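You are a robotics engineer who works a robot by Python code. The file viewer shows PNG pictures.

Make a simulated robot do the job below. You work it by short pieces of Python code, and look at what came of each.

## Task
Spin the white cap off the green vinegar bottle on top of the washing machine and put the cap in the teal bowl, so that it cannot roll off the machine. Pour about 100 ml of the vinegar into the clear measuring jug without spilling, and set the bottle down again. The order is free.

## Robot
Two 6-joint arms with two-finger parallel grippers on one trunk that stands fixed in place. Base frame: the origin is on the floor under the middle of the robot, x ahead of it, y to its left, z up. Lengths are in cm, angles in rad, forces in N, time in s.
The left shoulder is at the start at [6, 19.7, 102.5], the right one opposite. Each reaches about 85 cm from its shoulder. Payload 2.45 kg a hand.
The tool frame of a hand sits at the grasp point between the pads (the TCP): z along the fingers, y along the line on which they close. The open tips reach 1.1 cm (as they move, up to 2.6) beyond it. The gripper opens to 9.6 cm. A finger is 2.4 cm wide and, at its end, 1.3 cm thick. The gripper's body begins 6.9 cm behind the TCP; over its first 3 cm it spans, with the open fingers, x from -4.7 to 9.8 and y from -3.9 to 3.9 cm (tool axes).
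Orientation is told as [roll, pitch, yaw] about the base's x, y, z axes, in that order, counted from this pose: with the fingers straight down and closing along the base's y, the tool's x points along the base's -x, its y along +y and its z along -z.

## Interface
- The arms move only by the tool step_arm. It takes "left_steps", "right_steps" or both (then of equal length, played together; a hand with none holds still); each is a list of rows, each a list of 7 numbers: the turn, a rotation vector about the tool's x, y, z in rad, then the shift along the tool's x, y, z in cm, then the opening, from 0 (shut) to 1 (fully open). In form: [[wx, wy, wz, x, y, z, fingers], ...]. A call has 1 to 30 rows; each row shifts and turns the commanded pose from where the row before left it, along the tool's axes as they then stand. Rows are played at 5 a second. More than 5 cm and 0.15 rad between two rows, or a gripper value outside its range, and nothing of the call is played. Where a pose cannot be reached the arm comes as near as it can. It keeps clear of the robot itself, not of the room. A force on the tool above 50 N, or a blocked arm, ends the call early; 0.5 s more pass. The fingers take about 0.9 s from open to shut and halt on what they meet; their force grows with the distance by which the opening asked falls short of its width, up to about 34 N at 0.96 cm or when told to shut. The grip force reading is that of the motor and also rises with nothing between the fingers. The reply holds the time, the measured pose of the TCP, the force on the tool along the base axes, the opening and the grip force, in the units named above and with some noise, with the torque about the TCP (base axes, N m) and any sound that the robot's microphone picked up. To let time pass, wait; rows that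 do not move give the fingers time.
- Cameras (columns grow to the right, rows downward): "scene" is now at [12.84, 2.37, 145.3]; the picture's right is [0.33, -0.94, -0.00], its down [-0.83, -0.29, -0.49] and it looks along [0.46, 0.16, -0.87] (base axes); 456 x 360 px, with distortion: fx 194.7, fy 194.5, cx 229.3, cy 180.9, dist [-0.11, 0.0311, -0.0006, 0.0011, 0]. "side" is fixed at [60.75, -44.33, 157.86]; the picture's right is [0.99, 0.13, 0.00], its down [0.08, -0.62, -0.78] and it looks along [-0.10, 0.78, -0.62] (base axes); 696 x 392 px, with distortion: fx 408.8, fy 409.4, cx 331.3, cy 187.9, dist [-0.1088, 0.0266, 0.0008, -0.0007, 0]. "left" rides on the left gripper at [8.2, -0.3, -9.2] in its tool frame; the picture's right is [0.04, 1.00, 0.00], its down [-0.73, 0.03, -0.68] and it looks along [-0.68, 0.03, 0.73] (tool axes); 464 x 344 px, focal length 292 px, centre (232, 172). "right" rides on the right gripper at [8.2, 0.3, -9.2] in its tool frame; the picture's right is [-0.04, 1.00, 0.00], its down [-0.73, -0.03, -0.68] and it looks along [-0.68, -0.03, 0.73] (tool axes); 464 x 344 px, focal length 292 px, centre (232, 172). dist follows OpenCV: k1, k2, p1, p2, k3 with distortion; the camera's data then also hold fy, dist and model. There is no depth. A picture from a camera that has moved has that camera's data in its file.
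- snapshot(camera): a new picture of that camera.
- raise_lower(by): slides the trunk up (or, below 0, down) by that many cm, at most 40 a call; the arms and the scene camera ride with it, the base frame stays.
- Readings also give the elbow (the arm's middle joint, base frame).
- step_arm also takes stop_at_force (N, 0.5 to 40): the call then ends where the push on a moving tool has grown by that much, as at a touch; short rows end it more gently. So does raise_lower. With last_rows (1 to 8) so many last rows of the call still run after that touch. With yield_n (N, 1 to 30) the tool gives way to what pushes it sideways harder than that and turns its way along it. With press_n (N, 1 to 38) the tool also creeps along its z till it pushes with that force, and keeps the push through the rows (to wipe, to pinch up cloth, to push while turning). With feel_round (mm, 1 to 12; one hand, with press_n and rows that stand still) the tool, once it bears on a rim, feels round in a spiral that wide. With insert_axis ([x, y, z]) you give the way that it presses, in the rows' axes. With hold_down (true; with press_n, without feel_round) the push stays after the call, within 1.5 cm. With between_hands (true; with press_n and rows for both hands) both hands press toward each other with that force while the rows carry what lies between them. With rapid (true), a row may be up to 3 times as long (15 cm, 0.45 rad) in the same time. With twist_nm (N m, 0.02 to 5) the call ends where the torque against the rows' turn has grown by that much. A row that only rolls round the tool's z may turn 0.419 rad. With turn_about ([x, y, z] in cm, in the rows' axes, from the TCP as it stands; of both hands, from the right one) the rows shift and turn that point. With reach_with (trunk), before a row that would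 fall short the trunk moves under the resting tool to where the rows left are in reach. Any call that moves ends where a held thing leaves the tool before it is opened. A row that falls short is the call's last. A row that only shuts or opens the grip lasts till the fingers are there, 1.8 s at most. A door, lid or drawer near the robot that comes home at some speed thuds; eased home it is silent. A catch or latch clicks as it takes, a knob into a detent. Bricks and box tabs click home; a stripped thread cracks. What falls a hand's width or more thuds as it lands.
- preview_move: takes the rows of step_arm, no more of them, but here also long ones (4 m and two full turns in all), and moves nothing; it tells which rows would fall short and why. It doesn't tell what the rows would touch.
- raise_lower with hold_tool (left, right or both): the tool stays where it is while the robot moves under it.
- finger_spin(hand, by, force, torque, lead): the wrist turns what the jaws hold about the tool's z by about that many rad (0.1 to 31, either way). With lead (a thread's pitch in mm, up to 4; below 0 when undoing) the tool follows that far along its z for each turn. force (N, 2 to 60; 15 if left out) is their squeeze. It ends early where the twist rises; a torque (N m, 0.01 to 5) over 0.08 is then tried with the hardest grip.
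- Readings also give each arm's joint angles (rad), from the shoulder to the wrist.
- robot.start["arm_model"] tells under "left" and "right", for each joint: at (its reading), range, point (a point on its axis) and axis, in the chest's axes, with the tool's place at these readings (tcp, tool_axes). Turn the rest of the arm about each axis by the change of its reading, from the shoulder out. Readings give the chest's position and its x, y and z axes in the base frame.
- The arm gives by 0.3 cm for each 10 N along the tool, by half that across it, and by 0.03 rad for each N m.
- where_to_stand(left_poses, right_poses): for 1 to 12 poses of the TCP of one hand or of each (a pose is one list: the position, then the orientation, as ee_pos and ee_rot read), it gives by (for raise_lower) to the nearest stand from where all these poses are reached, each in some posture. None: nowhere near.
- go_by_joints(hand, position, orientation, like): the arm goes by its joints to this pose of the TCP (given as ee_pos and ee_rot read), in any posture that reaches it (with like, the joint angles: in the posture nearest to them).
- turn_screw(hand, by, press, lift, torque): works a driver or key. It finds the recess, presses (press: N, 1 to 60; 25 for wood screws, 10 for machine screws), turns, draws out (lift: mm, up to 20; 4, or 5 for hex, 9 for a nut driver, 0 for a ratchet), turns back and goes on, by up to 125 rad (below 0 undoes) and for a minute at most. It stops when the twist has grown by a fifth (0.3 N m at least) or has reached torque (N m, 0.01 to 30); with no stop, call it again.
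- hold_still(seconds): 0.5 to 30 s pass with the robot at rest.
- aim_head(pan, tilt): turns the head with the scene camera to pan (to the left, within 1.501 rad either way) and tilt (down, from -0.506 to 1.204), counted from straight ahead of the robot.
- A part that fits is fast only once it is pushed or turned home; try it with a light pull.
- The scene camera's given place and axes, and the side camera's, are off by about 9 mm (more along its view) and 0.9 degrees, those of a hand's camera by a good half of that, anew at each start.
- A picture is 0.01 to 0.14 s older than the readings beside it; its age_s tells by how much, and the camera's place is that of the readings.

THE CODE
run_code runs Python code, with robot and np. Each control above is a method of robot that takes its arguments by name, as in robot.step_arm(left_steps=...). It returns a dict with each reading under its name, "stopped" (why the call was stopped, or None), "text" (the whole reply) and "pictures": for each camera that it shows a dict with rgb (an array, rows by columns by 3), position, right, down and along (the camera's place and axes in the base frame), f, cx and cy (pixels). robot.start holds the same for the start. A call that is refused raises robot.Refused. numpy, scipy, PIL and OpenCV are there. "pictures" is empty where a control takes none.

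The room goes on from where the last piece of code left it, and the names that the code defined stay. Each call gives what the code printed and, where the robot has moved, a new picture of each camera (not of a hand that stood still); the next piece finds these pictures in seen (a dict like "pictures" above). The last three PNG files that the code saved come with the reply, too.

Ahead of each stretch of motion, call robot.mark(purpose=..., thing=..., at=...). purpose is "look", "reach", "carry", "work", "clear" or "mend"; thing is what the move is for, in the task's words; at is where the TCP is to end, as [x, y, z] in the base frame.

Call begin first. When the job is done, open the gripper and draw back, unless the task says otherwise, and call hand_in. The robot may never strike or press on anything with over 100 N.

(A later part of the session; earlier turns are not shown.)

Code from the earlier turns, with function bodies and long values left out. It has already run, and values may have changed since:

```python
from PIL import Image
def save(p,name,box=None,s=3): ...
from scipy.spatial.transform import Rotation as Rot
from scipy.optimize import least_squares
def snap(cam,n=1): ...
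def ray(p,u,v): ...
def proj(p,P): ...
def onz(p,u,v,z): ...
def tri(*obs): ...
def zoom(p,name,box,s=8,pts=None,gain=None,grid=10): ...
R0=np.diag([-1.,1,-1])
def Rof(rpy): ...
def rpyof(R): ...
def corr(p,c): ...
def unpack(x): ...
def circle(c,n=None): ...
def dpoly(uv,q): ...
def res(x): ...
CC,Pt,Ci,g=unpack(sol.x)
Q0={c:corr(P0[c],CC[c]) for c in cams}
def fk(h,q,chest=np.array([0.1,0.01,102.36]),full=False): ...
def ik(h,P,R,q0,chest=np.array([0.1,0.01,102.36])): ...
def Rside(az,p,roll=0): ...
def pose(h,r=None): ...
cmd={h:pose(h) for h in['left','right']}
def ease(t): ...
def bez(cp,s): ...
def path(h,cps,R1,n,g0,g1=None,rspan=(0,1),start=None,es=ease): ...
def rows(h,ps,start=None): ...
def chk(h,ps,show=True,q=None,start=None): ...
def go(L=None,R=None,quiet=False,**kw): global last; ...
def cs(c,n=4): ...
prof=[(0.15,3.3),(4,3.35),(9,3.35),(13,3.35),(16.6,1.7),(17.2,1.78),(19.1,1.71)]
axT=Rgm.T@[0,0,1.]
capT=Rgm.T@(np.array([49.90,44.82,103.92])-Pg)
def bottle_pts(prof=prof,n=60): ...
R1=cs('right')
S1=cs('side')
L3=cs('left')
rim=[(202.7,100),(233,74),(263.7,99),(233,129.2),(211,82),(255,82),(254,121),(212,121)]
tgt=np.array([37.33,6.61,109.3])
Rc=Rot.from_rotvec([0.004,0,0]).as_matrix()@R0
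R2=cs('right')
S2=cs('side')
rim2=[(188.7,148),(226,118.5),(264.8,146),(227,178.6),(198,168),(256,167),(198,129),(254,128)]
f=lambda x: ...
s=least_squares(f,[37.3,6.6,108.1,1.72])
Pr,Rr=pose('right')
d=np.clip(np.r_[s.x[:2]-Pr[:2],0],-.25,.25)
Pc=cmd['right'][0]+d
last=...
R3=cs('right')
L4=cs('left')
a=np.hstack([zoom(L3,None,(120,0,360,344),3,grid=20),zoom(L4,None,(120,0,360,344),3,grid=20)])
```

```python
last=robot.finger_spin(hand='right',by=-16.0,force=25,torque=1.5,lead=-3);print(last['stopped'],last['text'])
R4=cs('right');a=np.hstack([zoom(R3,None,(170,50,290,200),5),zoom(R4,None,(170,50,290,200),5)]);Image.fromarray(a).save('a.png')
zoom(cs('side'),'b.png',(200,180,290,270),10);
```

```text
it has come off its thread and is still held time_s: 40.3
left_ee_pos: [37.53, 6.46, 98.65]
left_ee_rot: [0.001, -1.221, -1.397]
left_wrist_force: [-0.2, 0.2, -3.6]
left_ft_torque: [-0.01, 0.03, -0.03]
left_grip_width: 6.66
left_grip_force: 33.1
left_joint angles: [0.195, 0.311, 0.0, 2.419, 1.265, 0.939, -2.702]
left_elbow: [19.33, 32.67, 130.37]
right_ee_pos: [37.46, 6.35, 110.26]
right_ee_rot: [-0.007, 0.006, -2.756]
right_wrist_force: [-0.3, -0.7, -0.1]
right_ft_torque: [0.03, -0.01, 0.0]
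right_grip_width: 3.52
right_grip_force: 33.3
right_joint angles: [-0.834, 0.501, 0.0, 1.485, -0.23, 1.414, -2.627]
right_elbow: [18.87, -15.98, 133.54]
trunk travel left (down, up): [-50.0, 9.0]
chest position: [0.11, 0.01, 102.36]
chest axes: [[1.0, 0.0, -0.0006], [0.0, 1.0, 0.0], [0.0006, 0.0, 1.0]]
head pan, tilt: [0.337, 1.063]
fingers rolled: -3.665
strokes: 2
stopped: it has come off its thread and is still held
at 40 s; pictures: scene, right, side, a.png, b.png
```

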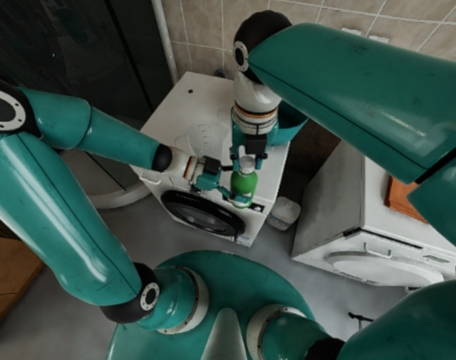

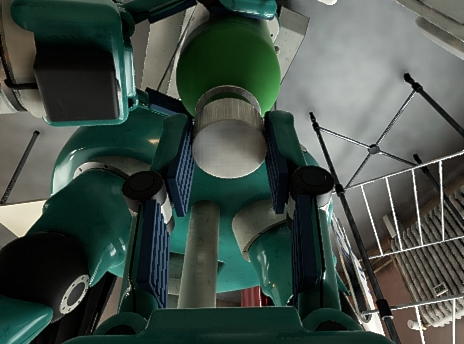

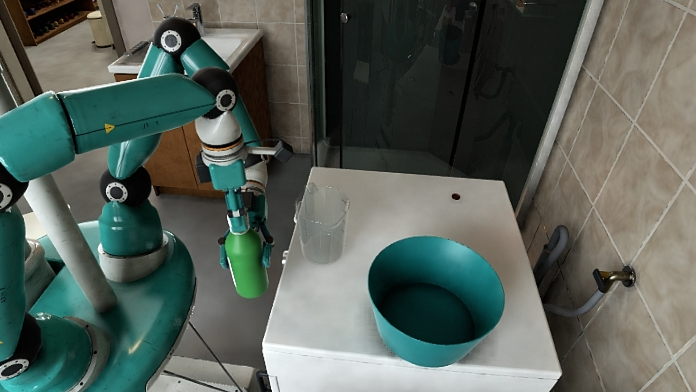

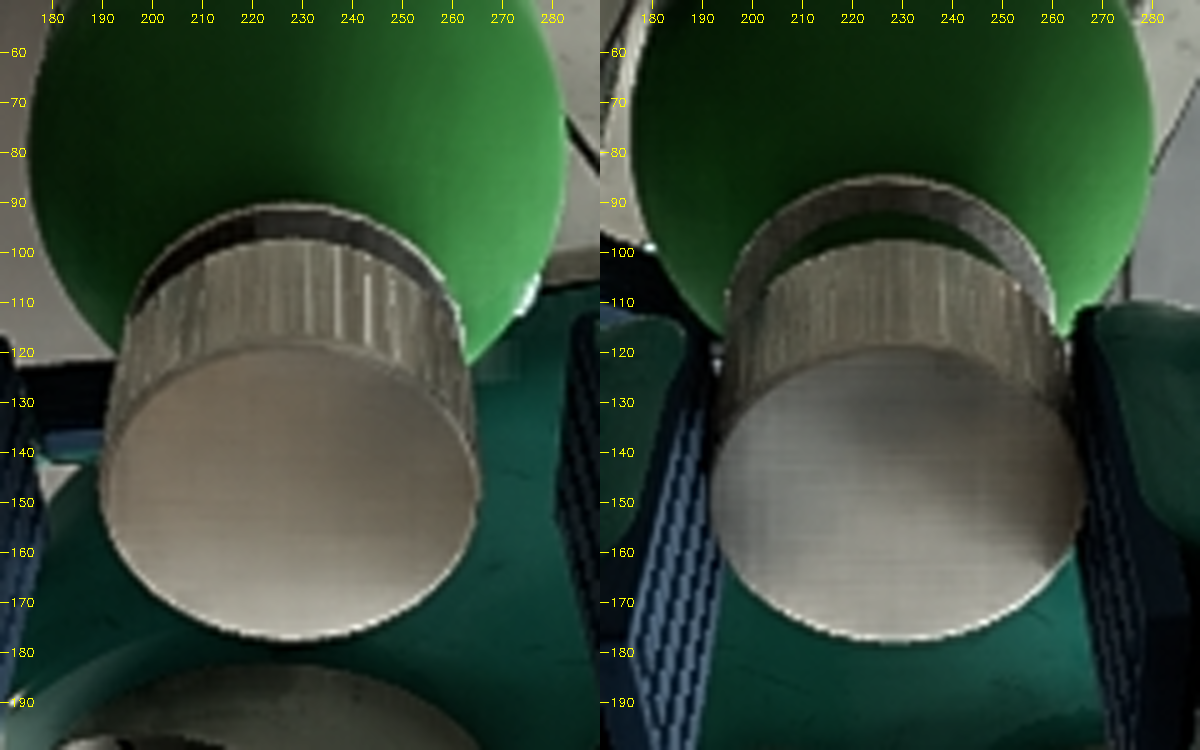

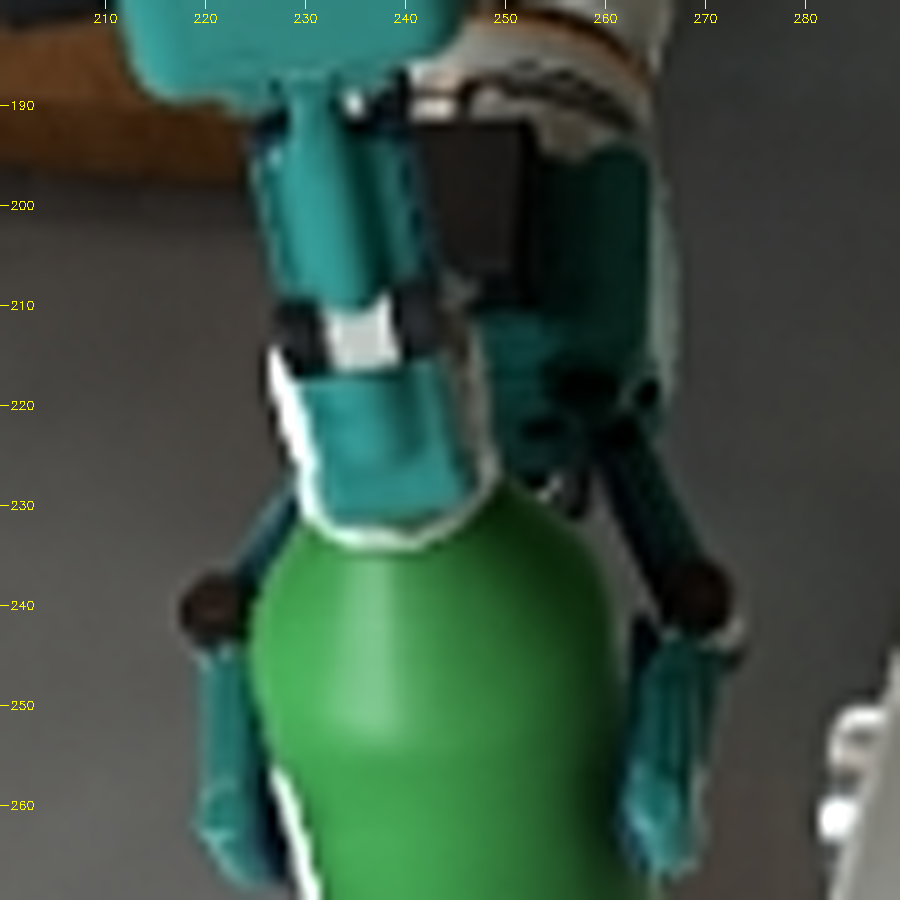

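```python
cmd['right']=pose('right');Pr,Rr=cmd['right']
robot.mark(purpose='carry',thing='white cap',at=[74.4,5.4,88.8])
go(R=[(Pr+[0,0,dz],Rr,.2) for dz in(.5,1.2,2.0,3.0)],stop_at_force=8)
R5=cs('right');zoom(R5,'a.png',(160,20,300,200),6,bottle_pts());
S5=cs('side');zoom(S5,'b.png',(200,180,290,270),10,bottle_pts());
```

```text
right err [ 0.01  0.04 -0.04] [0.    0.    0.002]
None time_s: 41.9
left_ee_pos: [37.53, 6.46, 98.66]
left_ee_rot: [0.003, -1.221, -1.397]
left_wrist_force: [1.1, 1.3, -2.8]
left_ft_torque: [0.03, 0.01, -0.01]
left_grip_width: 6.66
left_grip_force: 33.2
left_joint angles: [0.197, 0.311, 0.0, 2.419, 1.265, 0.939, -2.704]
left_elbow: [19.33, 32.67, 130.37]
right_ee_pos: [37.47, 6.39, 113.22]
right_ee_rot: [-0.007, 0.006, -2.754]
right_wrist_force: [0.3, -0.5, 0.0]
right_ft_torque: [-0.01, -0.02, -0.01]
right_grip_width: 3.52
right_grip_force: 33.7
right_joint angles: [-0.85, 0.504, 0.0, 1.379, -0.225, 1.518, -2.637]
right_elbow: [18.77, -15.45, 133.3]
right joints allow a turn about the tool's z of: [5.585, -0.349]
trunk travel left (down, up): [-50.0, 9.0]
chest position: [0.11, 0.01, 102.36]
chest axes: [[1.0, 0.0, -0.0006], [0.0, 1.0, 0.0], [0.0006, 0.0, 1.0]]
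head pan, tilt: [0.337, 1.063]
at 42 s; pictures: scene, right, side, a.png, b.png
```

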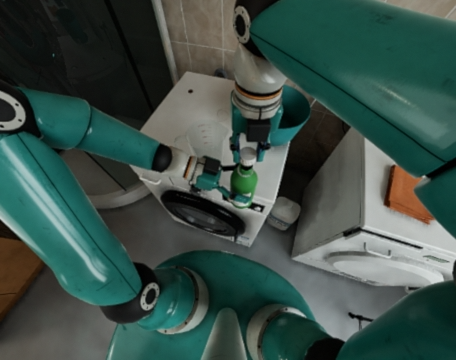

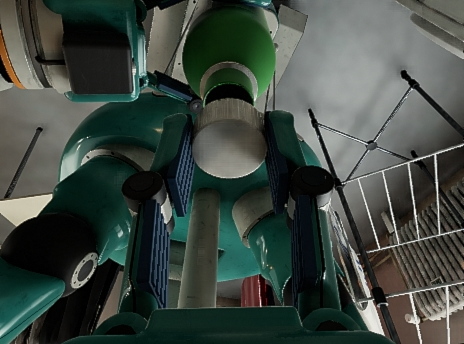

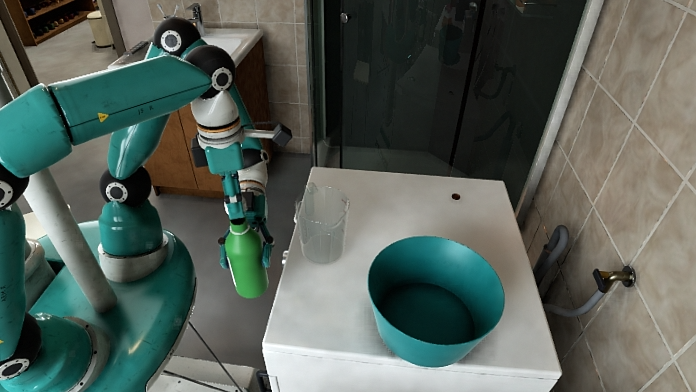

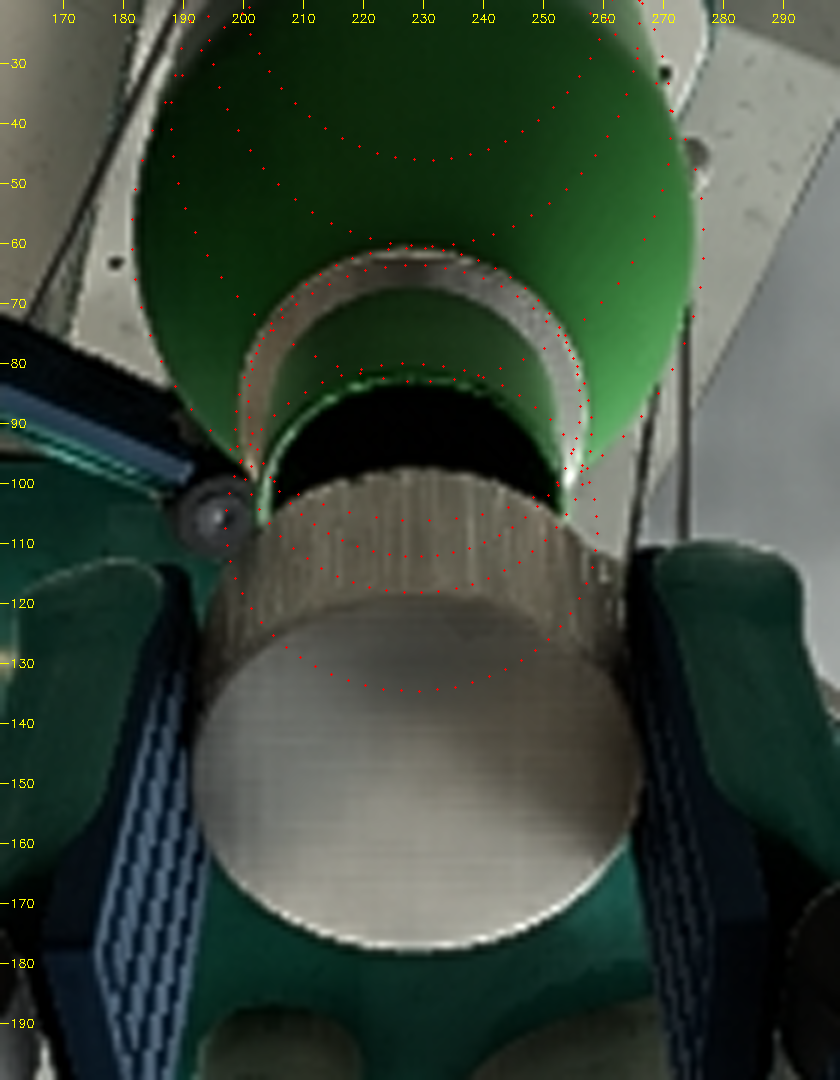

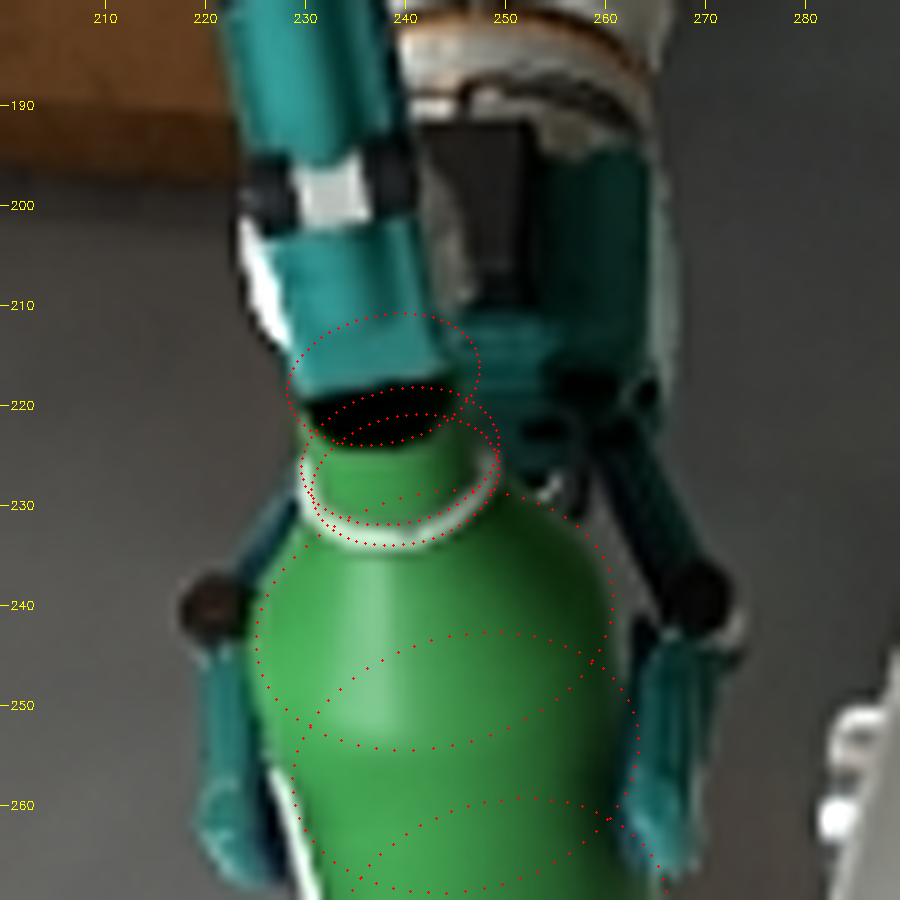

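```python
def Vret(th,rb=3.29,hs=13.0,hn=16.7,hm=18.7,rn=1.38,head=0):
    z=np.linspace(.15,hm,800);r_=np.interp(z,[0,hs,hn,hm],[rb,rb,rn,rn]);t=np.radians(th)
    # u: toward low side; height = z cos - u sin <= lip height + head
    u0=(z*np.cos(t)-(hm*np.cos(t)-rn*np.sin(t)+head))/np.sin(t);c=np.clip(u0/r_,-1,1)
    A=r_**2*(np.arccos(c)-c*np.sqrt(1-c*c));return A.sum()*(z[1]-z[0])
print([(t,round(Vret(t))) for t in [1,30,50,55,60,62,64,66,68,70,72,74,76,78,80,82,84,86,88,90,95]])
Rb=Rside(20,57,180);Pb=np.array([74.3,5.3,90.0])
pr=path('right',[[50,4,114],[70,4.2,112],[72.5,4.7,100],Pb],Rb,18,.2,rspan=(0,.8))
chk('right',pr)
body=np.array([[x,y,z] for x,y in[(-4.7,2.3),(-4.7,-2.3),(-3,3.9),(-3,-3.9),(3,3.9),(3,-3.9)] for z in np.arange(-6.9,-20,-.5)]+[[9.8,y,-7.5] for y in(-2.5,2.5)]+[[11.4,y,-9.4] for y in(-2.5,2.5)]+[[x,0,3] for x in(-1.8,1.8)])
def bowlclear(p,r_):
    w=p+body@r_.T;rad=np.linalg.norm(w[:,:2]-[73.96,5.23],axis=1);q=np.stack([rad,w[:,2]],1)
    a=np.array([10.2,85]);d=np.array([12.4,96.45])-a;t=np.clip((q-a)@d/(d@d),0,1)
    return np.linalg.norm(a+t[:,None]*d-q,axis=1).min()
print([round(bowlclear(p,r_),1) for p,r_,_ in pr],bowlclear(Pb-[0,0,1.5],Rb))
print(robot.preview_move(right_steps=rows('right',pr+[(Pb-[0,0,2],Rb,.2)]))['text'])
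```

```text
[(1, 516), (30, 511), (50, 504), (55, 496), (60, 484), (62, 478), (64, 470), (66, 461), (68, 450), (70, 437), (72, 420), (74, 400), (76, 373), (78, 340), (80, 304), (82, 266), (84, 228), (86, 190), (88, 152), (90, 117), (95, 41)]
right max rot 0.059 max step 4.31
[ 37.9   6.3 113.3] [-0.84  0.5   0.    1.38 -0.23  1.51 -2.64] 0.0
[ 39.2   6.  113.3] [-0.82  0.51  0.    1.36 -0.25  1.5  -2.66] 0.0
[ 41.4   5.7 113.4] [-0.79  0.53  0.    1.32 -0.27  1.48 -2.69] 0.0
[ 44.3   5.4 113.3] [-0.76  0.57  0.    1.26 -0.29  1.45 -2.73] 0.0
[ 47.9   5.1 113.1] [-0.71  0.61  0.    1.18 -0.32  1.42 -2.77] 0.0
[ 51.9   4.8 112.5] [-0.66  0.68  0.    1.09 -0.34  1.39 -2.82] 0.0
[ 56.1   4.6 111.5] [-0.61  0.75  0.    0.98 -0.36  1.34 -2.87] 0.0
[ 60.2   4.5 110.1] [-0.57  0.84  0.    0.87 -0.37  1.29 -2.92] 0.0
[ 63.9   4.5 108.2] [-0.53  0.92  0.    0.78 -0.37  1.23 -2.96] 0.0
[ 67.    4.5 105.9] [-0.49  1.    0.    0.71 -0.38  1.16 -2.98] 0.0
[ 69.4   4.6 103.2] [-0.46  1.06  0.    0.69 -0.39  1.06 -2.99] 0.0
[ 71.2   4.7 100.4] [-0.43  1.1   0.    0.7  -0.4   0.97 -2.98] 0.0
[72.4  4.9 97.7] [-0.41  1.14  0.    0.72 -0.41  0.88 -2.97] 0.0
[73.2  5.  95.1] [-0.39  1.18  0.    0.72 -0.42  0.82 -2.97] 0.0
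[73.7  5.1 93. ] [-0.38  1.22  0.    0.7  -0.43  0.79 -2.97] 0.0
[74.   5.2 91.4] [-0.37  1.26  0.    0.69 -0.43  0.77 -2.97] 0.0
[74.2  5.3 90.4] [-0.37  1.28  0.    0.67 -0.43  0.76 -2.97] 0.0
[74.3  5.3 90. ] [-0.36  1.29  0.    0.67 -0.43  0.76 -2.97] 0.0
[np.float64(26.0), np.float64(24.9), np.float64(23.1), np.float64(20.8), np.float64(18.1), np.float64(15.4), np.float64(13.1), np.float64(10.4), np.float64(8.5), np.float64(7.8), np.float64(8.3), np.float64(7.7), np.float64(5.4), np.float64(4.1), np.float64(3.4), np.float64(2.8), np.float64(2.4), np.float64(2.3)] 1.4492299477594521
every row is in reach
at 42 s; pictures: scene, side
```

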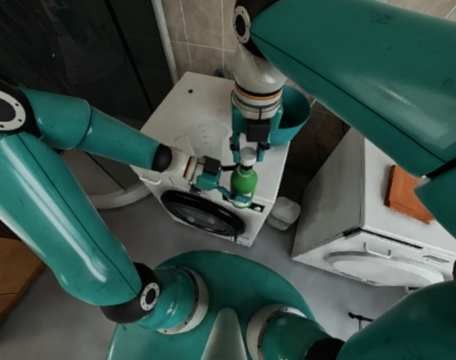

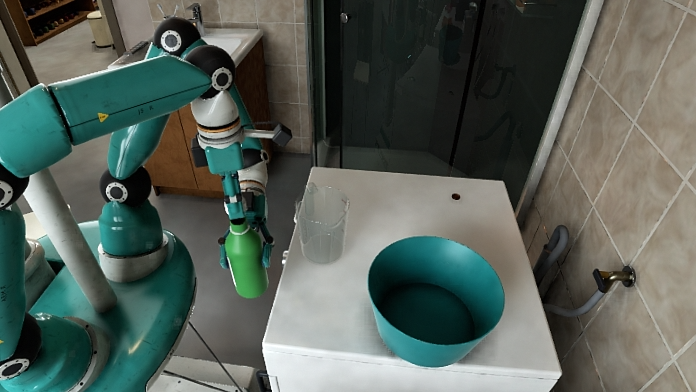

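```python
Rb=Rside(20,57,190);Pb=np.array([74.4,5.35,90.2])
pr=path('right',[[50,4,114],[70,4.2,112],[72.5,4.7,100],Pb],Rb,18,.2,rspan=(0,.8))
print(chk('right',pr,False),bowlclear(Pb,Rb),bowlclear(Pb-[0,0,1.6],Rb))
t=robot.preview_move(right_steps=rows('right',pr))['text'];print(t)
if t.startswith('every'):
    go(R=pr)
    R6=cs('right');zoom(R6,'a.png',(0,0,464,344),3,np.vstack([circle([73.96,5.23,85.2,10.1],90),circle(Ci['brim'],90)]),grid=20,gain=(0,160));
    zoom(cs('side'),'b.png',(320,160,520,380),5);
```

```text
right max rot 0.063 max step 4.31
[-0.366  1.293  0.     0.65  -0.426  0.771 -2.803] 2.27114370832392 1.3999690572225862
every row is in reach
right err [ 0.03  0.03 -0.05] [0.002 0.001 0.002]
None time_s: 45.9
left_ee_pos: [37.55, 6.47, 98.65]
left_ee_rot: [0.003, -1.221, -1.397]
left_wrist_force: [-0.3, -0.3, -3.4]
left_ft_torque: [-0.01, 0.02, 0.0]
left_grip_width: 6.66
left_grip_force: 33.0
left_joint angles: [0.197, 0.311, 0.0, 2.419, 1.265, 0.939, -2.702]
left_elbow: [19.33, 32.67, 130.37]
right_ee_pos: [74.43, 5.38, 90.15]
right_ee_rot: [-0.115, 0.565, -2.999]
right_wrist_force: [0.2, 0.2, 0.0]
right_ft_torque: [-0.01, 0.01, -0.01]
right_grip_width: 3.52
right_grip_force: 34.6
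right_joint angles: [-0.368, 1.292, 0.0, 0.649, -0.422, 0.771, -2.806]
right_elbow: [37.19, -10.67, 112.24]
right joints allow a turn about the tool's z of: [5.76, -0.175]
trunk travel left (down, up): [-50.0, 9.0]
chest position: [0.14, 0.01, 102.36]
chest axes: [[1.0, 0.0, -0.0009], [0.0, 1.0, 0.0], [0.0009, 0.0, 1.0]]
head pan, tilt: [0.337, 1.063]
at 46 s; pictures: scene, right, side, a.png, b.png
```

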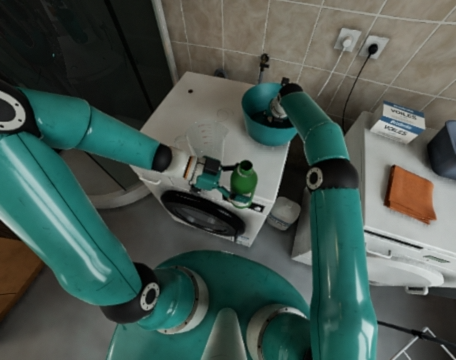

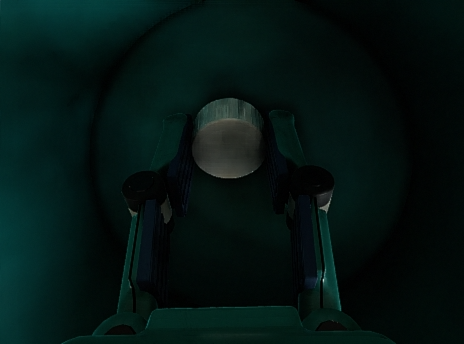

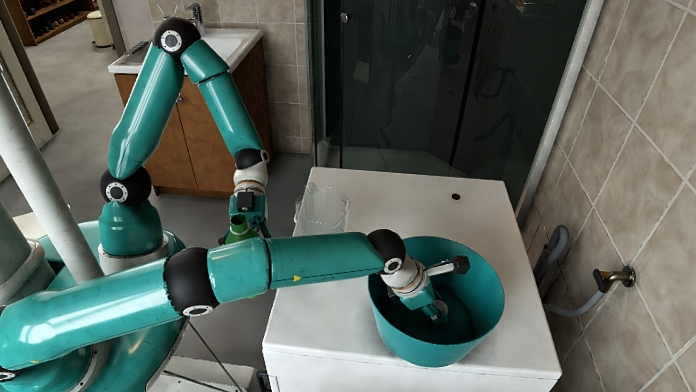

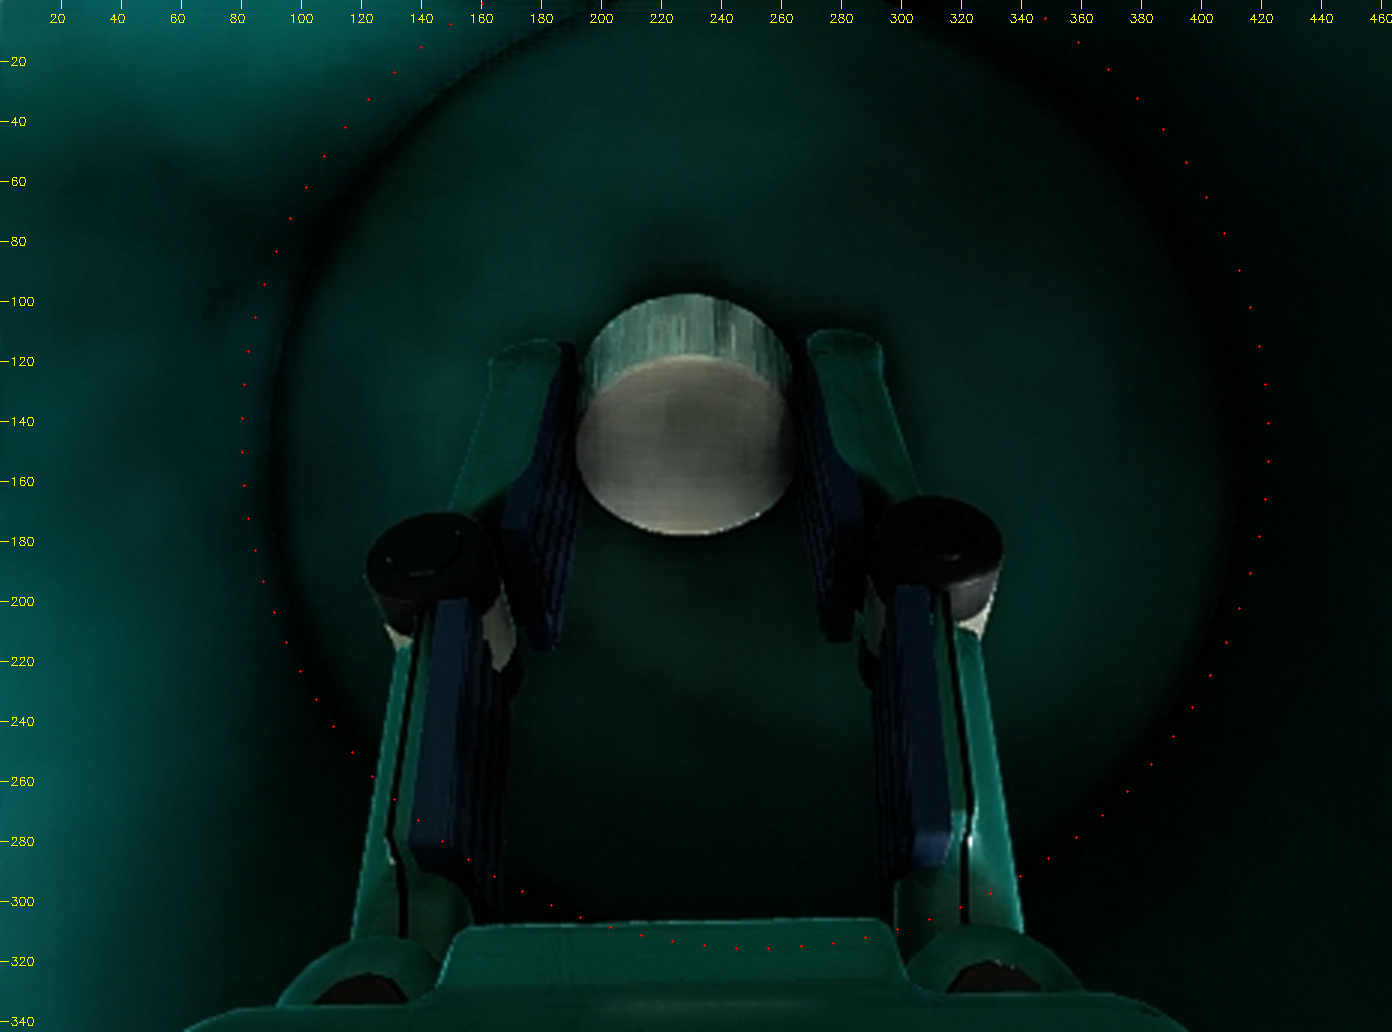

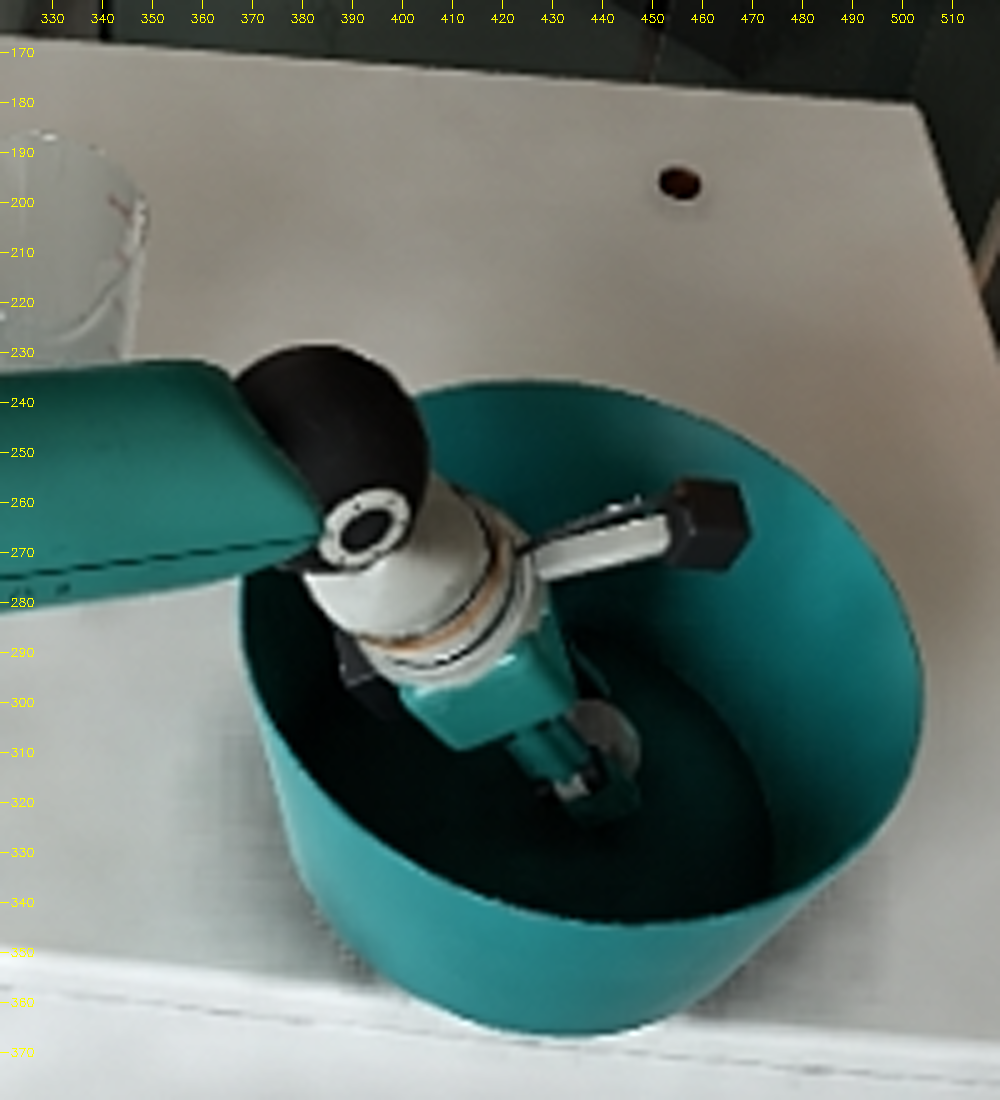

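```python
go(R=[(Pb-[0,0,dz],Rb,.2) for dz in(.45,.9,1.25)],stop_at_force=3,quiet=True)
print(last['right_ee_pos'],last['right_wrist_force'])
Pv=np.array([45,4,96.5]);Rv=Rside(75,57,0)
robot.mark(purpose='clear',thing='white cap',at=Pv.tolist())
go(R=[cmd['right']+(.52,)],quiet=True);print(last['right_grip_width'],last['right_ee_pos'],last.get('sound'))
def trap(t,a=.2):
    t=float(t);v=1/(1-a)
    return v*t*t/(2*a) if t<a else (1-v*(1-t)**2/(2*a) if t>1-a else v*(t-a/2))
J=np.array([49.96,22.3]);rimz=99.25
mouthT=capT-0.3*axT
e1=np.cross(axT,[0,1,0]);e1/=np.linalg.norm(e1);e2=np.cross(axT,e1);tt=np.linspace(0,2*np.pi,36,endpoint=False)[:,None]
bp=np.vstack([mouthT+axT*(z-18.8)+np.interp(z,[0,13.2,16.6,17.2,17.3,18.8],[3.4,3.4,1.75,1.75,1.46,1.46])*(np.cos(tt)*e1+np.sin(tt)*e2) for z in np.linspace(0,18.8,60)])
gp=np.array([[x,s_*y,z] for x in(-1.4,1.4) for s_ in(-1,1) for y,z in[(4.8,1.9),(5.2,0),(6.1,-2.7),(5,-5)]])
cloud=np.vstack([bp,gp,body[:-2]])
jug=np.vstack([circle([*J,rimz,5.87],120),[[47.3,28.2,98.5],[46.6,29.7,98.5],[46,31,98],[45.5,31.8,96],[45.5,31.8,92],[45.5,31.8,88]]]+[circle([*J,z,5.0+(z-85)*.06],40) for z in(88,92,96)])
from scipy.spatial import cKDTree
jt=cKDTree(jug)
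def jclear(P,R): return jt.query(P+cloud@R.T)[0].min()
def lipoff(R):
    a=R@axT;d=np.array([0,0,-1.])+a*a[2];d/=max(np.linalg.norm(d),1e-6);return R@mouthT+1.42*d
def tilt(R): return np.degrees(np.arccos((R@axT)[2]))
from scipy.optimize import brentq
lipxy=J-2.4*np.array([np.cos(.5),np.sin(.5)])
def pour(t):
    ph=brentq(lambda p:tilt(Rside(-80,20,-p))-t,5,150);R=Rside(-80,20,-ph);z=112.
    while jclear(np.r_[lipxy,z]-lipoff(R),R)>1.3 and z>rimz+1.5: z-=.02
    return np.r_[lipxy,z]-lipoff(R),R
for t in[40,50,60,70,76,80,84,88]:
    P,R=pour(t);print(t,P,P+lipoff(R))
P60,R60=pour(60)
pl=path('left',[[37.5,11,101],P60+[-2.5,-1,2],P60],R60,26,.5,rspan=(.15,1))
pr=path('right',[[71.5,4.4,103],[68,3,114],[47,3,110],Pv],Rv,26,.52,1,rspan=(.13,1),es=trap)
chk('left',pl,False);chk('right',pr)
body=np.vstack([body,[[0,y,z] for y in(-7.3,7.3) for z in(1.5,-3)]])
print([float(round(bowlclear(p,r_),1)) for p,r_,_ in pr])
for p,r_,_ in pl[::2]: print(round(tilt(r_)),(p+lipoff(r_)).round(1),round(jclear(p,r_),1))
print('hands',min(cKDTree(a[0]+cloud@a[1].T).query(b[0]+body@b[1].T)[0].min() for a,b in zip(pl,pr)))
print(robot.preview_move(left_steps=rows('left',pl),right_steps=rows('right',pr))['text'])
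```

```text
[74.32, 5.41, 89.0] [0.0, 0.7, -0.1]
5.04 [74.37, 5.41, 88.79] None
40 [ 41.167  19.083 104.725] [ 47.854  21.149 110.94 ]
50 [ 40.333  18.504 103.675] [ 47.854  21.149 108.58 ]
60 [ 39.77   17.923 103.355] [ 47.854  21.149 106.8  ]
70 [ 39.503  17.361 101.841] [ 47.854  21.149 103.72 ]
76 [ 39.491  17.042 102.03 ] [ 47.854  21.149 102.94 ]
80 [ 39.547  16.841 102.263] [ 47.854  21.149 102.52 ]
84 [ 39.654  16.65  102.538] [ 47.854  21.149 102.14 ]
88 [ 39.813  16.471 102.85 ] [ 47.854  21.149 101.8  ]
left max rot 0.076 max step 0.91
right max rot 0.12 max step 2.45
[74.3  5.3 89.2] [-0.36  1.3   0.    0.68 -0.44  0.74 -2.79] 0.0
[74.2  5.3 90. ] [-0.36  1.28  0.    0.69 -0.44  0.75 -2.79] 0.0
[73.9  5.2 91.3] [-0.37  1.25  0.    0.71 -0.44  0.76 -2.79] 0.0
[73.5  5.1 93. ] [-0.38  1.21  0.    0.73 -0.43  0.78 -2.78] 0.0
[72.9  4.9 95.1] [-0.39  1.17  0.    0.74 -0.42  0.82 -2.76] 0.0
[72.2  4.7 97.5] [-0.41  1.13  0.    0.74 -0.41  0.88 -2.71] 0.0
[71.3  4.5 99.6] [-0.42  1.1   0.    0.72 -0.39  0.95 -2.65] 0.0
[ 70.2   4.3 101.5] [-0.43  1.08  0.    0.69 -0.36  1.03 -2.56] 0.0
[ 69.    4.1 103.3] [-0.44  1.05  0.    0.67 -0.34  1.1  -2.46] 0.0
[ 67.6   4.  104.8] [-0.45  1.02  0.    0.69 -0.32  1.15 -2.35] 0.0
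[ 66.1   3.8 106. ] [-0.46  0.97  0.    0.73 -0.29  1.19 -2.24] 0.0
[ 64.4   3.7 106.9] [-0.47  0.92  0.    0.8  -0.27  1.2  -2.12] 0.0
[ 62.6   3.6 107.6] [-0.48  0.86  0.    0.89 -0.24  1.19 -2.01] 0.0
[ 60.6   3.5 108. ] [-0.48  0.79  0.    0.99 -0.21  1.17 -1.89] 0.0
[ 58.6   3.4 108. ] [-0.49  0.73  0.    1.1  -0.18  1.14 -1.77] 0.0
[ 56.6   3.4 107.8] [-0.49  0.67  0.    1.21 -0.15  1.09 -1.66] 0.0
[ 54.5   3.4 107.2] [-0.49  0.61  0.    1.33 -0.12  1.03 -1.55] 0.0
[ 52.4   3.4 106.4] [-0.49  0.56  0.    1.45 -0.08  0.97 -1.45] 0.0
[ 50.5   3.4 105.2] [-0.49  0.52  0.    1.57 -0.04  0.89 -1.36] 0.0
[ 48.8   3.5 103.7] [-0.48  0.48  0.    1.68  0.    0.81 -1.28] 0.0
[ 47.2   3.6 101.9] [-0.47  0.46  0.    1.79  0.06  0.71 -1.22] 0.0
[ 46.2   3.7 100.2] [-0.45  0.46  0.    1.87  0.12  0.63 -1.18] 0.0
[45.5  3.8 98.6] [-0.44  0.46  0.    1.93  0.19  0.56 -1.16] 0.0
[45.2  3.9 97.5] [-0.42  0.47  0.    1.97  0.25  0.5  -1.17] 0.0
[45.   4.  96.7] [-0.41  0.48  0.    1.99  0.29  0.47 -1.17] 0.0
[45.   4.  96.5] [-0.41  0.48  0.    2.    0.3   0.46 -1.18] 0.0
[1.7, 2.0, 2.4, 3.0, 3.7, 4.6, 4.6, 4.5, 4.6, 5.0, 5.8, 6.8, 8.2, 8.8, 8.8, 9.0, 9.6, 10.4, 10.1, 9.3, 8.8, 8.6, 8.8, 9.1, 9.4, 9.5]
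0 [ 36.7   5.3 107.8] 5.3
0 [ 36.7   5.7 108. ] 5.2
0 [ 38.9   7.5 108.5] 5.1
3 [ 39.3   9.3 109.1] 5.1
8 [ 40.1  10.9 109.8] 4.7
15 [ 41.1  12.7 110.4] 3.8
22 [ 42.3  14.6 110.7] 3.2
30 [ 43.6  16.5 110.6] 3.0
38 [ 44.8  18.1 110.1] 2.9
46 [ 45.9  19.4 109.3] 2.4
52 [ 46.8  20.3 108.4] 1.8
57 [ 47.5  20.8 107.4] 1.5
60 [ 47.8  21.1 106.9] 1.3
hands 7.266813572037185
every row is in reach
at 48 s; pictures: scene, right, side
```

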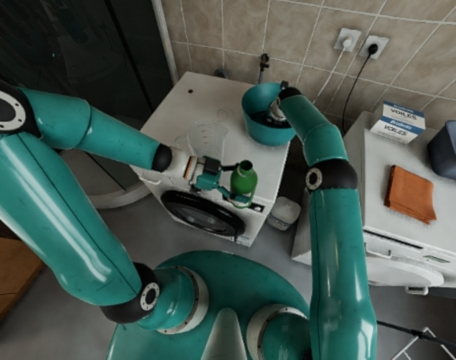

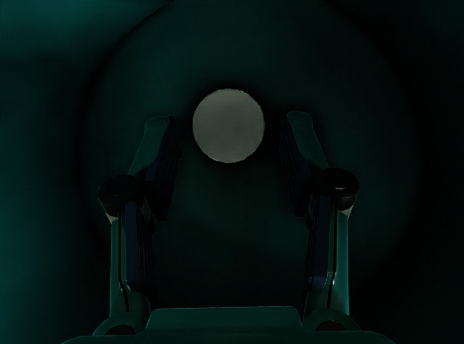

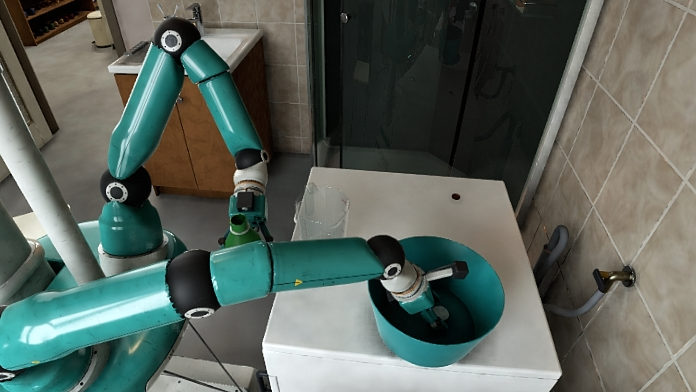

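```python
P60=P60+[0,0,.4]
pl=path('left',[[37.5,11,101],P60+[-2.5,-1,2],P60],R60,26,.5,rspan=(.15,1))
robot.mark(purpose='carry',thing='green vinegar bottle',at=P60.tolist())
go(L=pl,R=pr)
def weigh(s):
    global last
    last=robot.hold_still(seconds=s);P,R=pose('left')
    print('t',last['time_s'],'F',last['left_mean force'],'tq',last['left_ft_torque'],'tilt %.2f'%tilt(R),'lip',(P+lipoff(R)).round(2),'right',last['right_mean force'],[ (k,v) for k,v in last.items() if 'sound' in k or 'hear' in k])
    return np.array(last['left_mean force'])
W1=weigh(4)
jp=np.vstack([circle(Ci['jrim'],60),circle(Ci['jbot'],60)])
prof2=prof[:-1]+[(18.8,1.46)]
R7=cs('right',8);zoom(R7,'a.png',(0,0,464,344),3,np.vstack([jp,bottle_pts(prof2)]),grid=20);
S7=cs('side',8);zoom(S7,'b.png',(220,150,370,280),7,np.vstack([jp,bottle_pts(prof2)]));
L7=cs('left',8);C7=cs('scene',8)
```

```text
left err [-0.04 -0.01  0.05] [-0.003  0.002  0.002]
right err [-0.07  0.11 -0.08] [ 0.003 -0.003  0.004]
None time_s: 53.4
left_ee_pos: [39.73, 17.91, 103.81]
left_ee_rot: [-1.19, -0.416, 0.015]
left_wrist_force: [0.5, 0.2, -2.4]
left_ft_torque: [0.03, -0.1, -0.04]
left_grip_width: 6.66
left_grip_force: 33.2
left_joint angles: [0.449, 0.202, 0.0, 2.129, 0.909, 1.255, -1.26]
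left_elbow: [15.34, 34.64, 130.91]
right_ee_pos: [44.93, 4.11, 96.42]
right_ee_rot: [-0.002, -0.58, 1.314]
right_wrist_force: [-0.2, -0.5, -0.3]
right_ft_torque: [0.02, -0.01, 0.0]
right_grip_width: 9.53
right_grip_force: 0.0
right_joint angles: [-0.415, 0.483, 0.0, 1.995, 0.307, 0.464, -1.187]
right_elbow: [23.32, -22.31, 131.5]
left joints allow a turn about the tool's z of: [1.745, -4.189]
right joints allow a turn about the tool's z of: [4.189, -1.745]
trunk travel left (down, up): [-50.0, 9.0]
chest position: [0.12, 0.02, 102.36]
chest axes: [[1.0, 0.0, -0.0007], [0.0, 1.0, -0.0001], [0.0007, 0.0001, 1.0]]
head pan, tilt: [0.337, 1.063]
t 57.4 F [-0.07, -0.14, -3.09] tq [0.09, -0.07, -0.01] tilt 60.18 lip [ 47.8   21.14 107.23] right [0.14, -0.05, 0.11] []
at 57 s; pictures: scene, right, left, side, a.png, b.png
```

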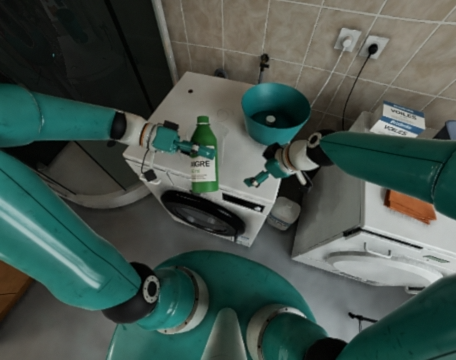

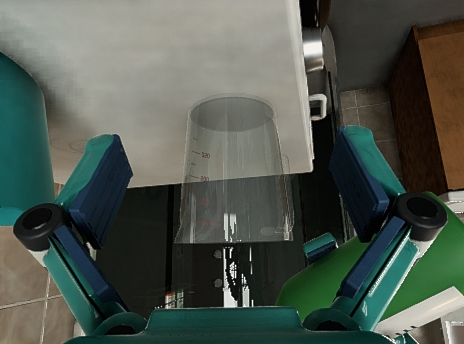

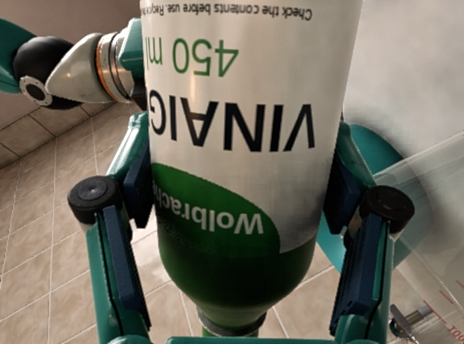

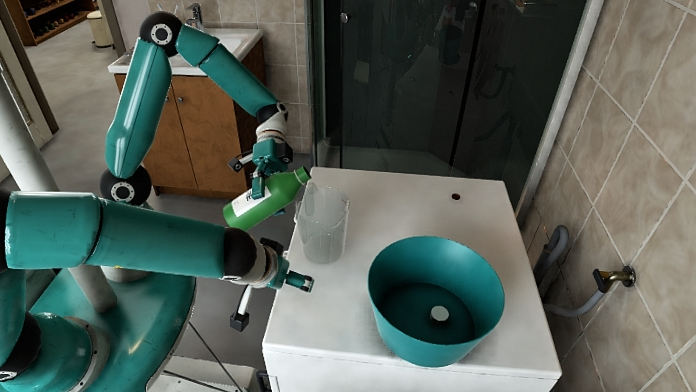

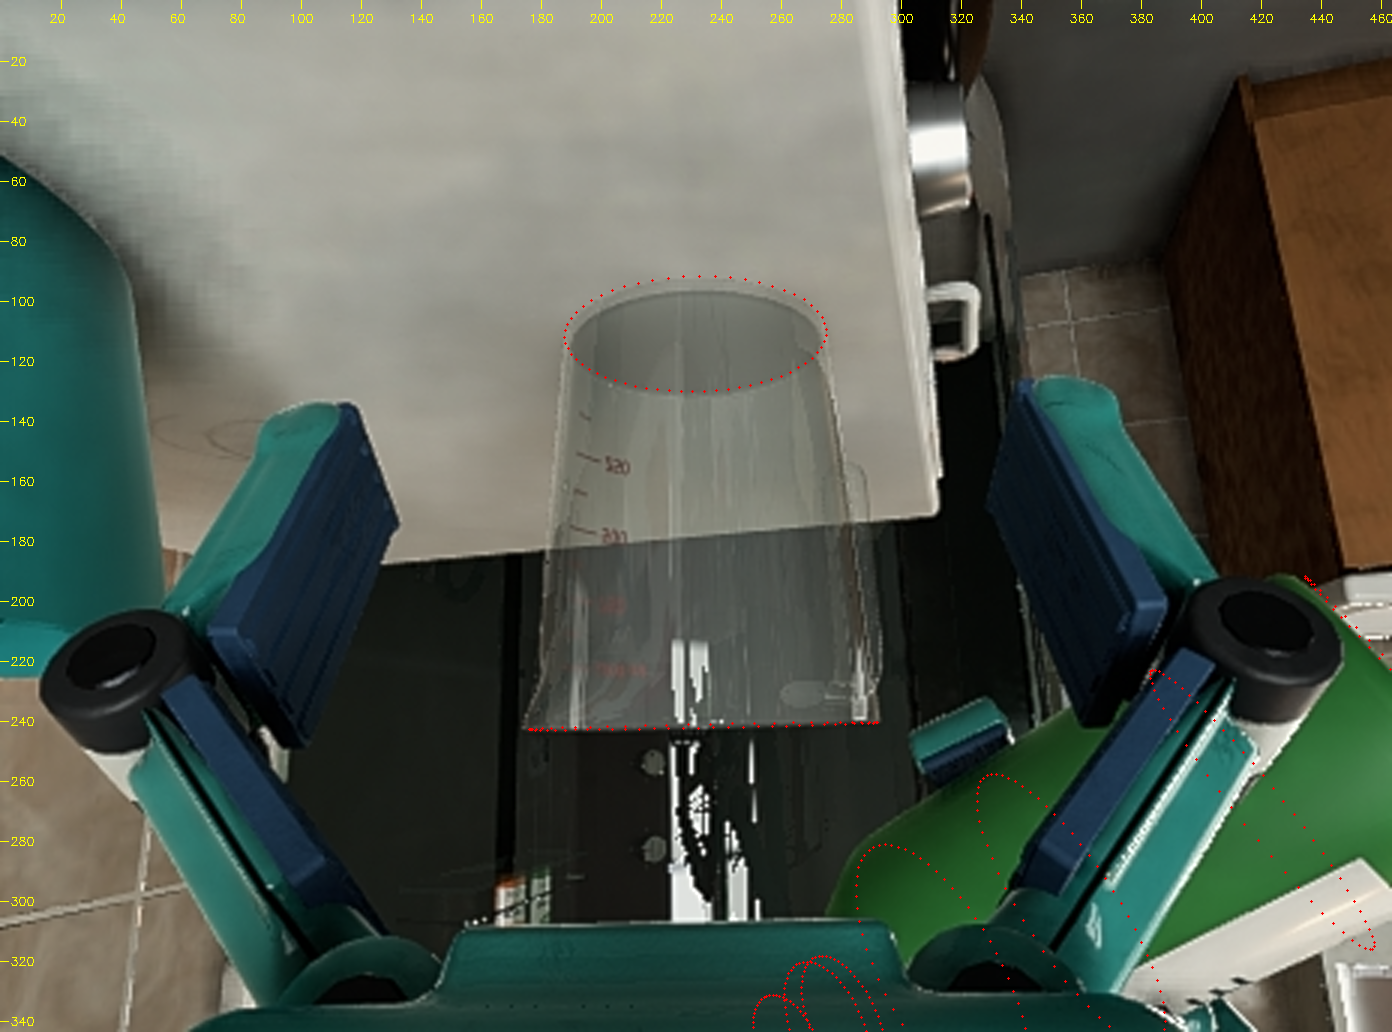

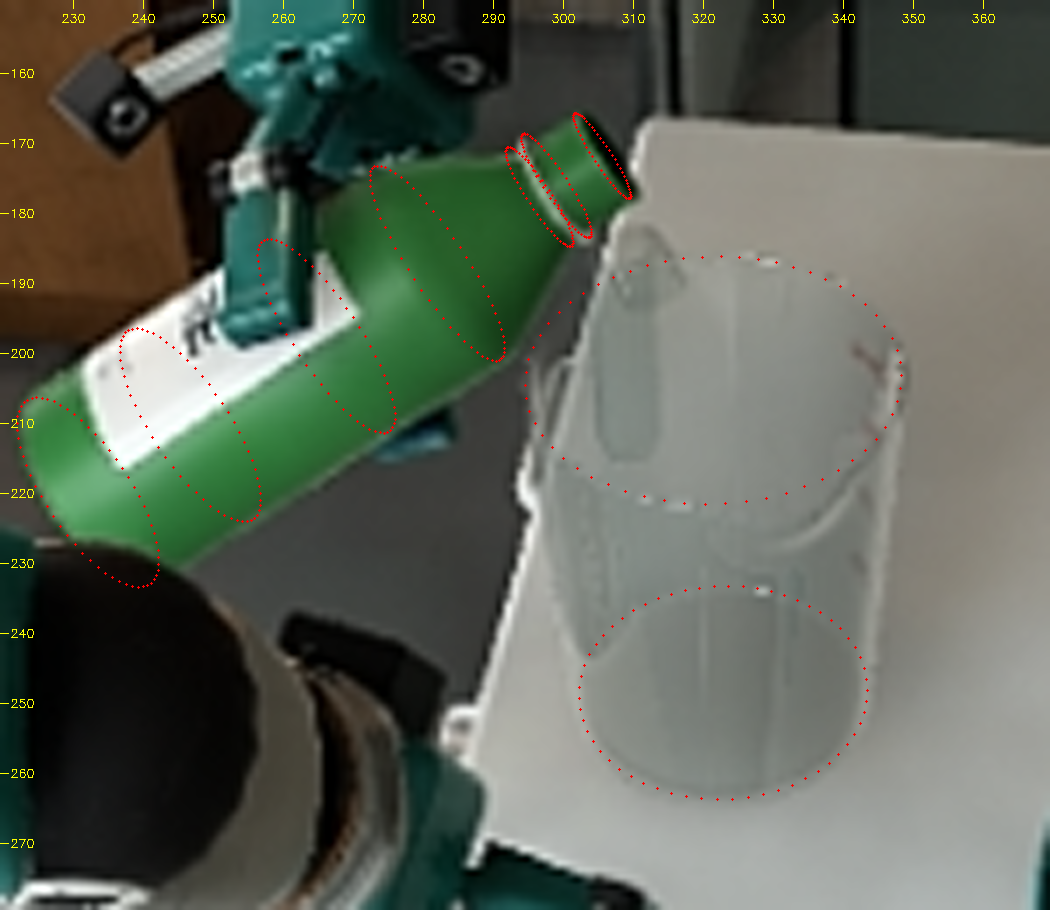

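```python
def wall(p,u,v,far=True,dr=0):
    o,d=ray(p,u,v);f=lambda s:np.linalg.norm((o+s*d)[:2]-J)-(4.95+dr+((o+s*d)[2]-84.93)*(5.855-4.95)/14.3)
    s0=(J-o[:2])@d[:2]/(d[:2]@d[:2]);s=brentq(f,s0,s0+(25 if far else -25));return o+s*d
for ml,uv in[(125,(194.5,138)),(250,(196,151.7)),(375,(193,163.5)),(500,(194,176))]: print(ml,wall(R7,*uv))
for ml,uv in[(125,(357,109.6)),(250,(363,115)),(375,(363.5,121.5)),(500,(371,126)),(750,(378,137.5)),(1000,(385,149.3))]: print(ml,wall(Q0['right'],*uv))
TT=np.arange(40,93,2.);PP=[pour(t) for t in TT]
lz=np.array([(P+lipoff(R))[2] for P,R in PP])
def pourpose(t,dz=0):
    ph=brentq(lambda p:tilt(Rside(-80,20,-p))-t,5,150);R=Rside(-80,20,-ph)
    return np.r_[lipxy,np.interp(t,TT,lz)+dz]-lipoff(R),R,.5
cur=60.
def tiltto(t,n,es=lambda s:s,dz0=0):
    global cur
    go(L=[pourpose(cur+(t-cur)*es(i/n),dz0*(1-i/n)) for i in range(1,n+1)],quiet=True);cur=t
    P,R=pose('left');print('t',last['time_s'],'tilt %.2f'%tilt(R),(P+lipoff(R)).round(2),last['left_wrist_force'],[l for l in last['text'].split('\n') if 'sound' in l or 'hear' in l or 'micro' in l])
robot.mark(purpose='work',thing='vinegar into the clear measuring jug',at=pourpose(86)[0].tolist())
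tiltto(72,8,ease,.4)
def look(name='a.png',n=2):
    Rn=cs('right',n);Sn=cs('side',n)
    a=np.hstack([zoom(Rn,None,(160,80,330,315),4),zoom(Sn,None,(270,176,360,270),10)]);Image.fromarray(a).save(name);return Rn,Sn
R8,S8=look(n=6)
```

```text
125 [54.941 23.279 86.922]
250 [54.93  23.749 88.515]
375 [55.129 23.358 90.081]
500 [55.138 23.714 91.525]
125 [54.95  23.227 86.908]
250 [54.96  23.663 88.604]
375 [55.154 23.269 90.198]
500 [55.079 23.933 91.621]
750 [55.236 24.027 94.43 ]
1000 [55.389 24.095 97.061]
t 59.4 tilt 72.09 [ 47.68  21.23 103.59] [0.7, -0.8, -2.7] []
at 59 s; pictures: scene, left, side, a.png
```

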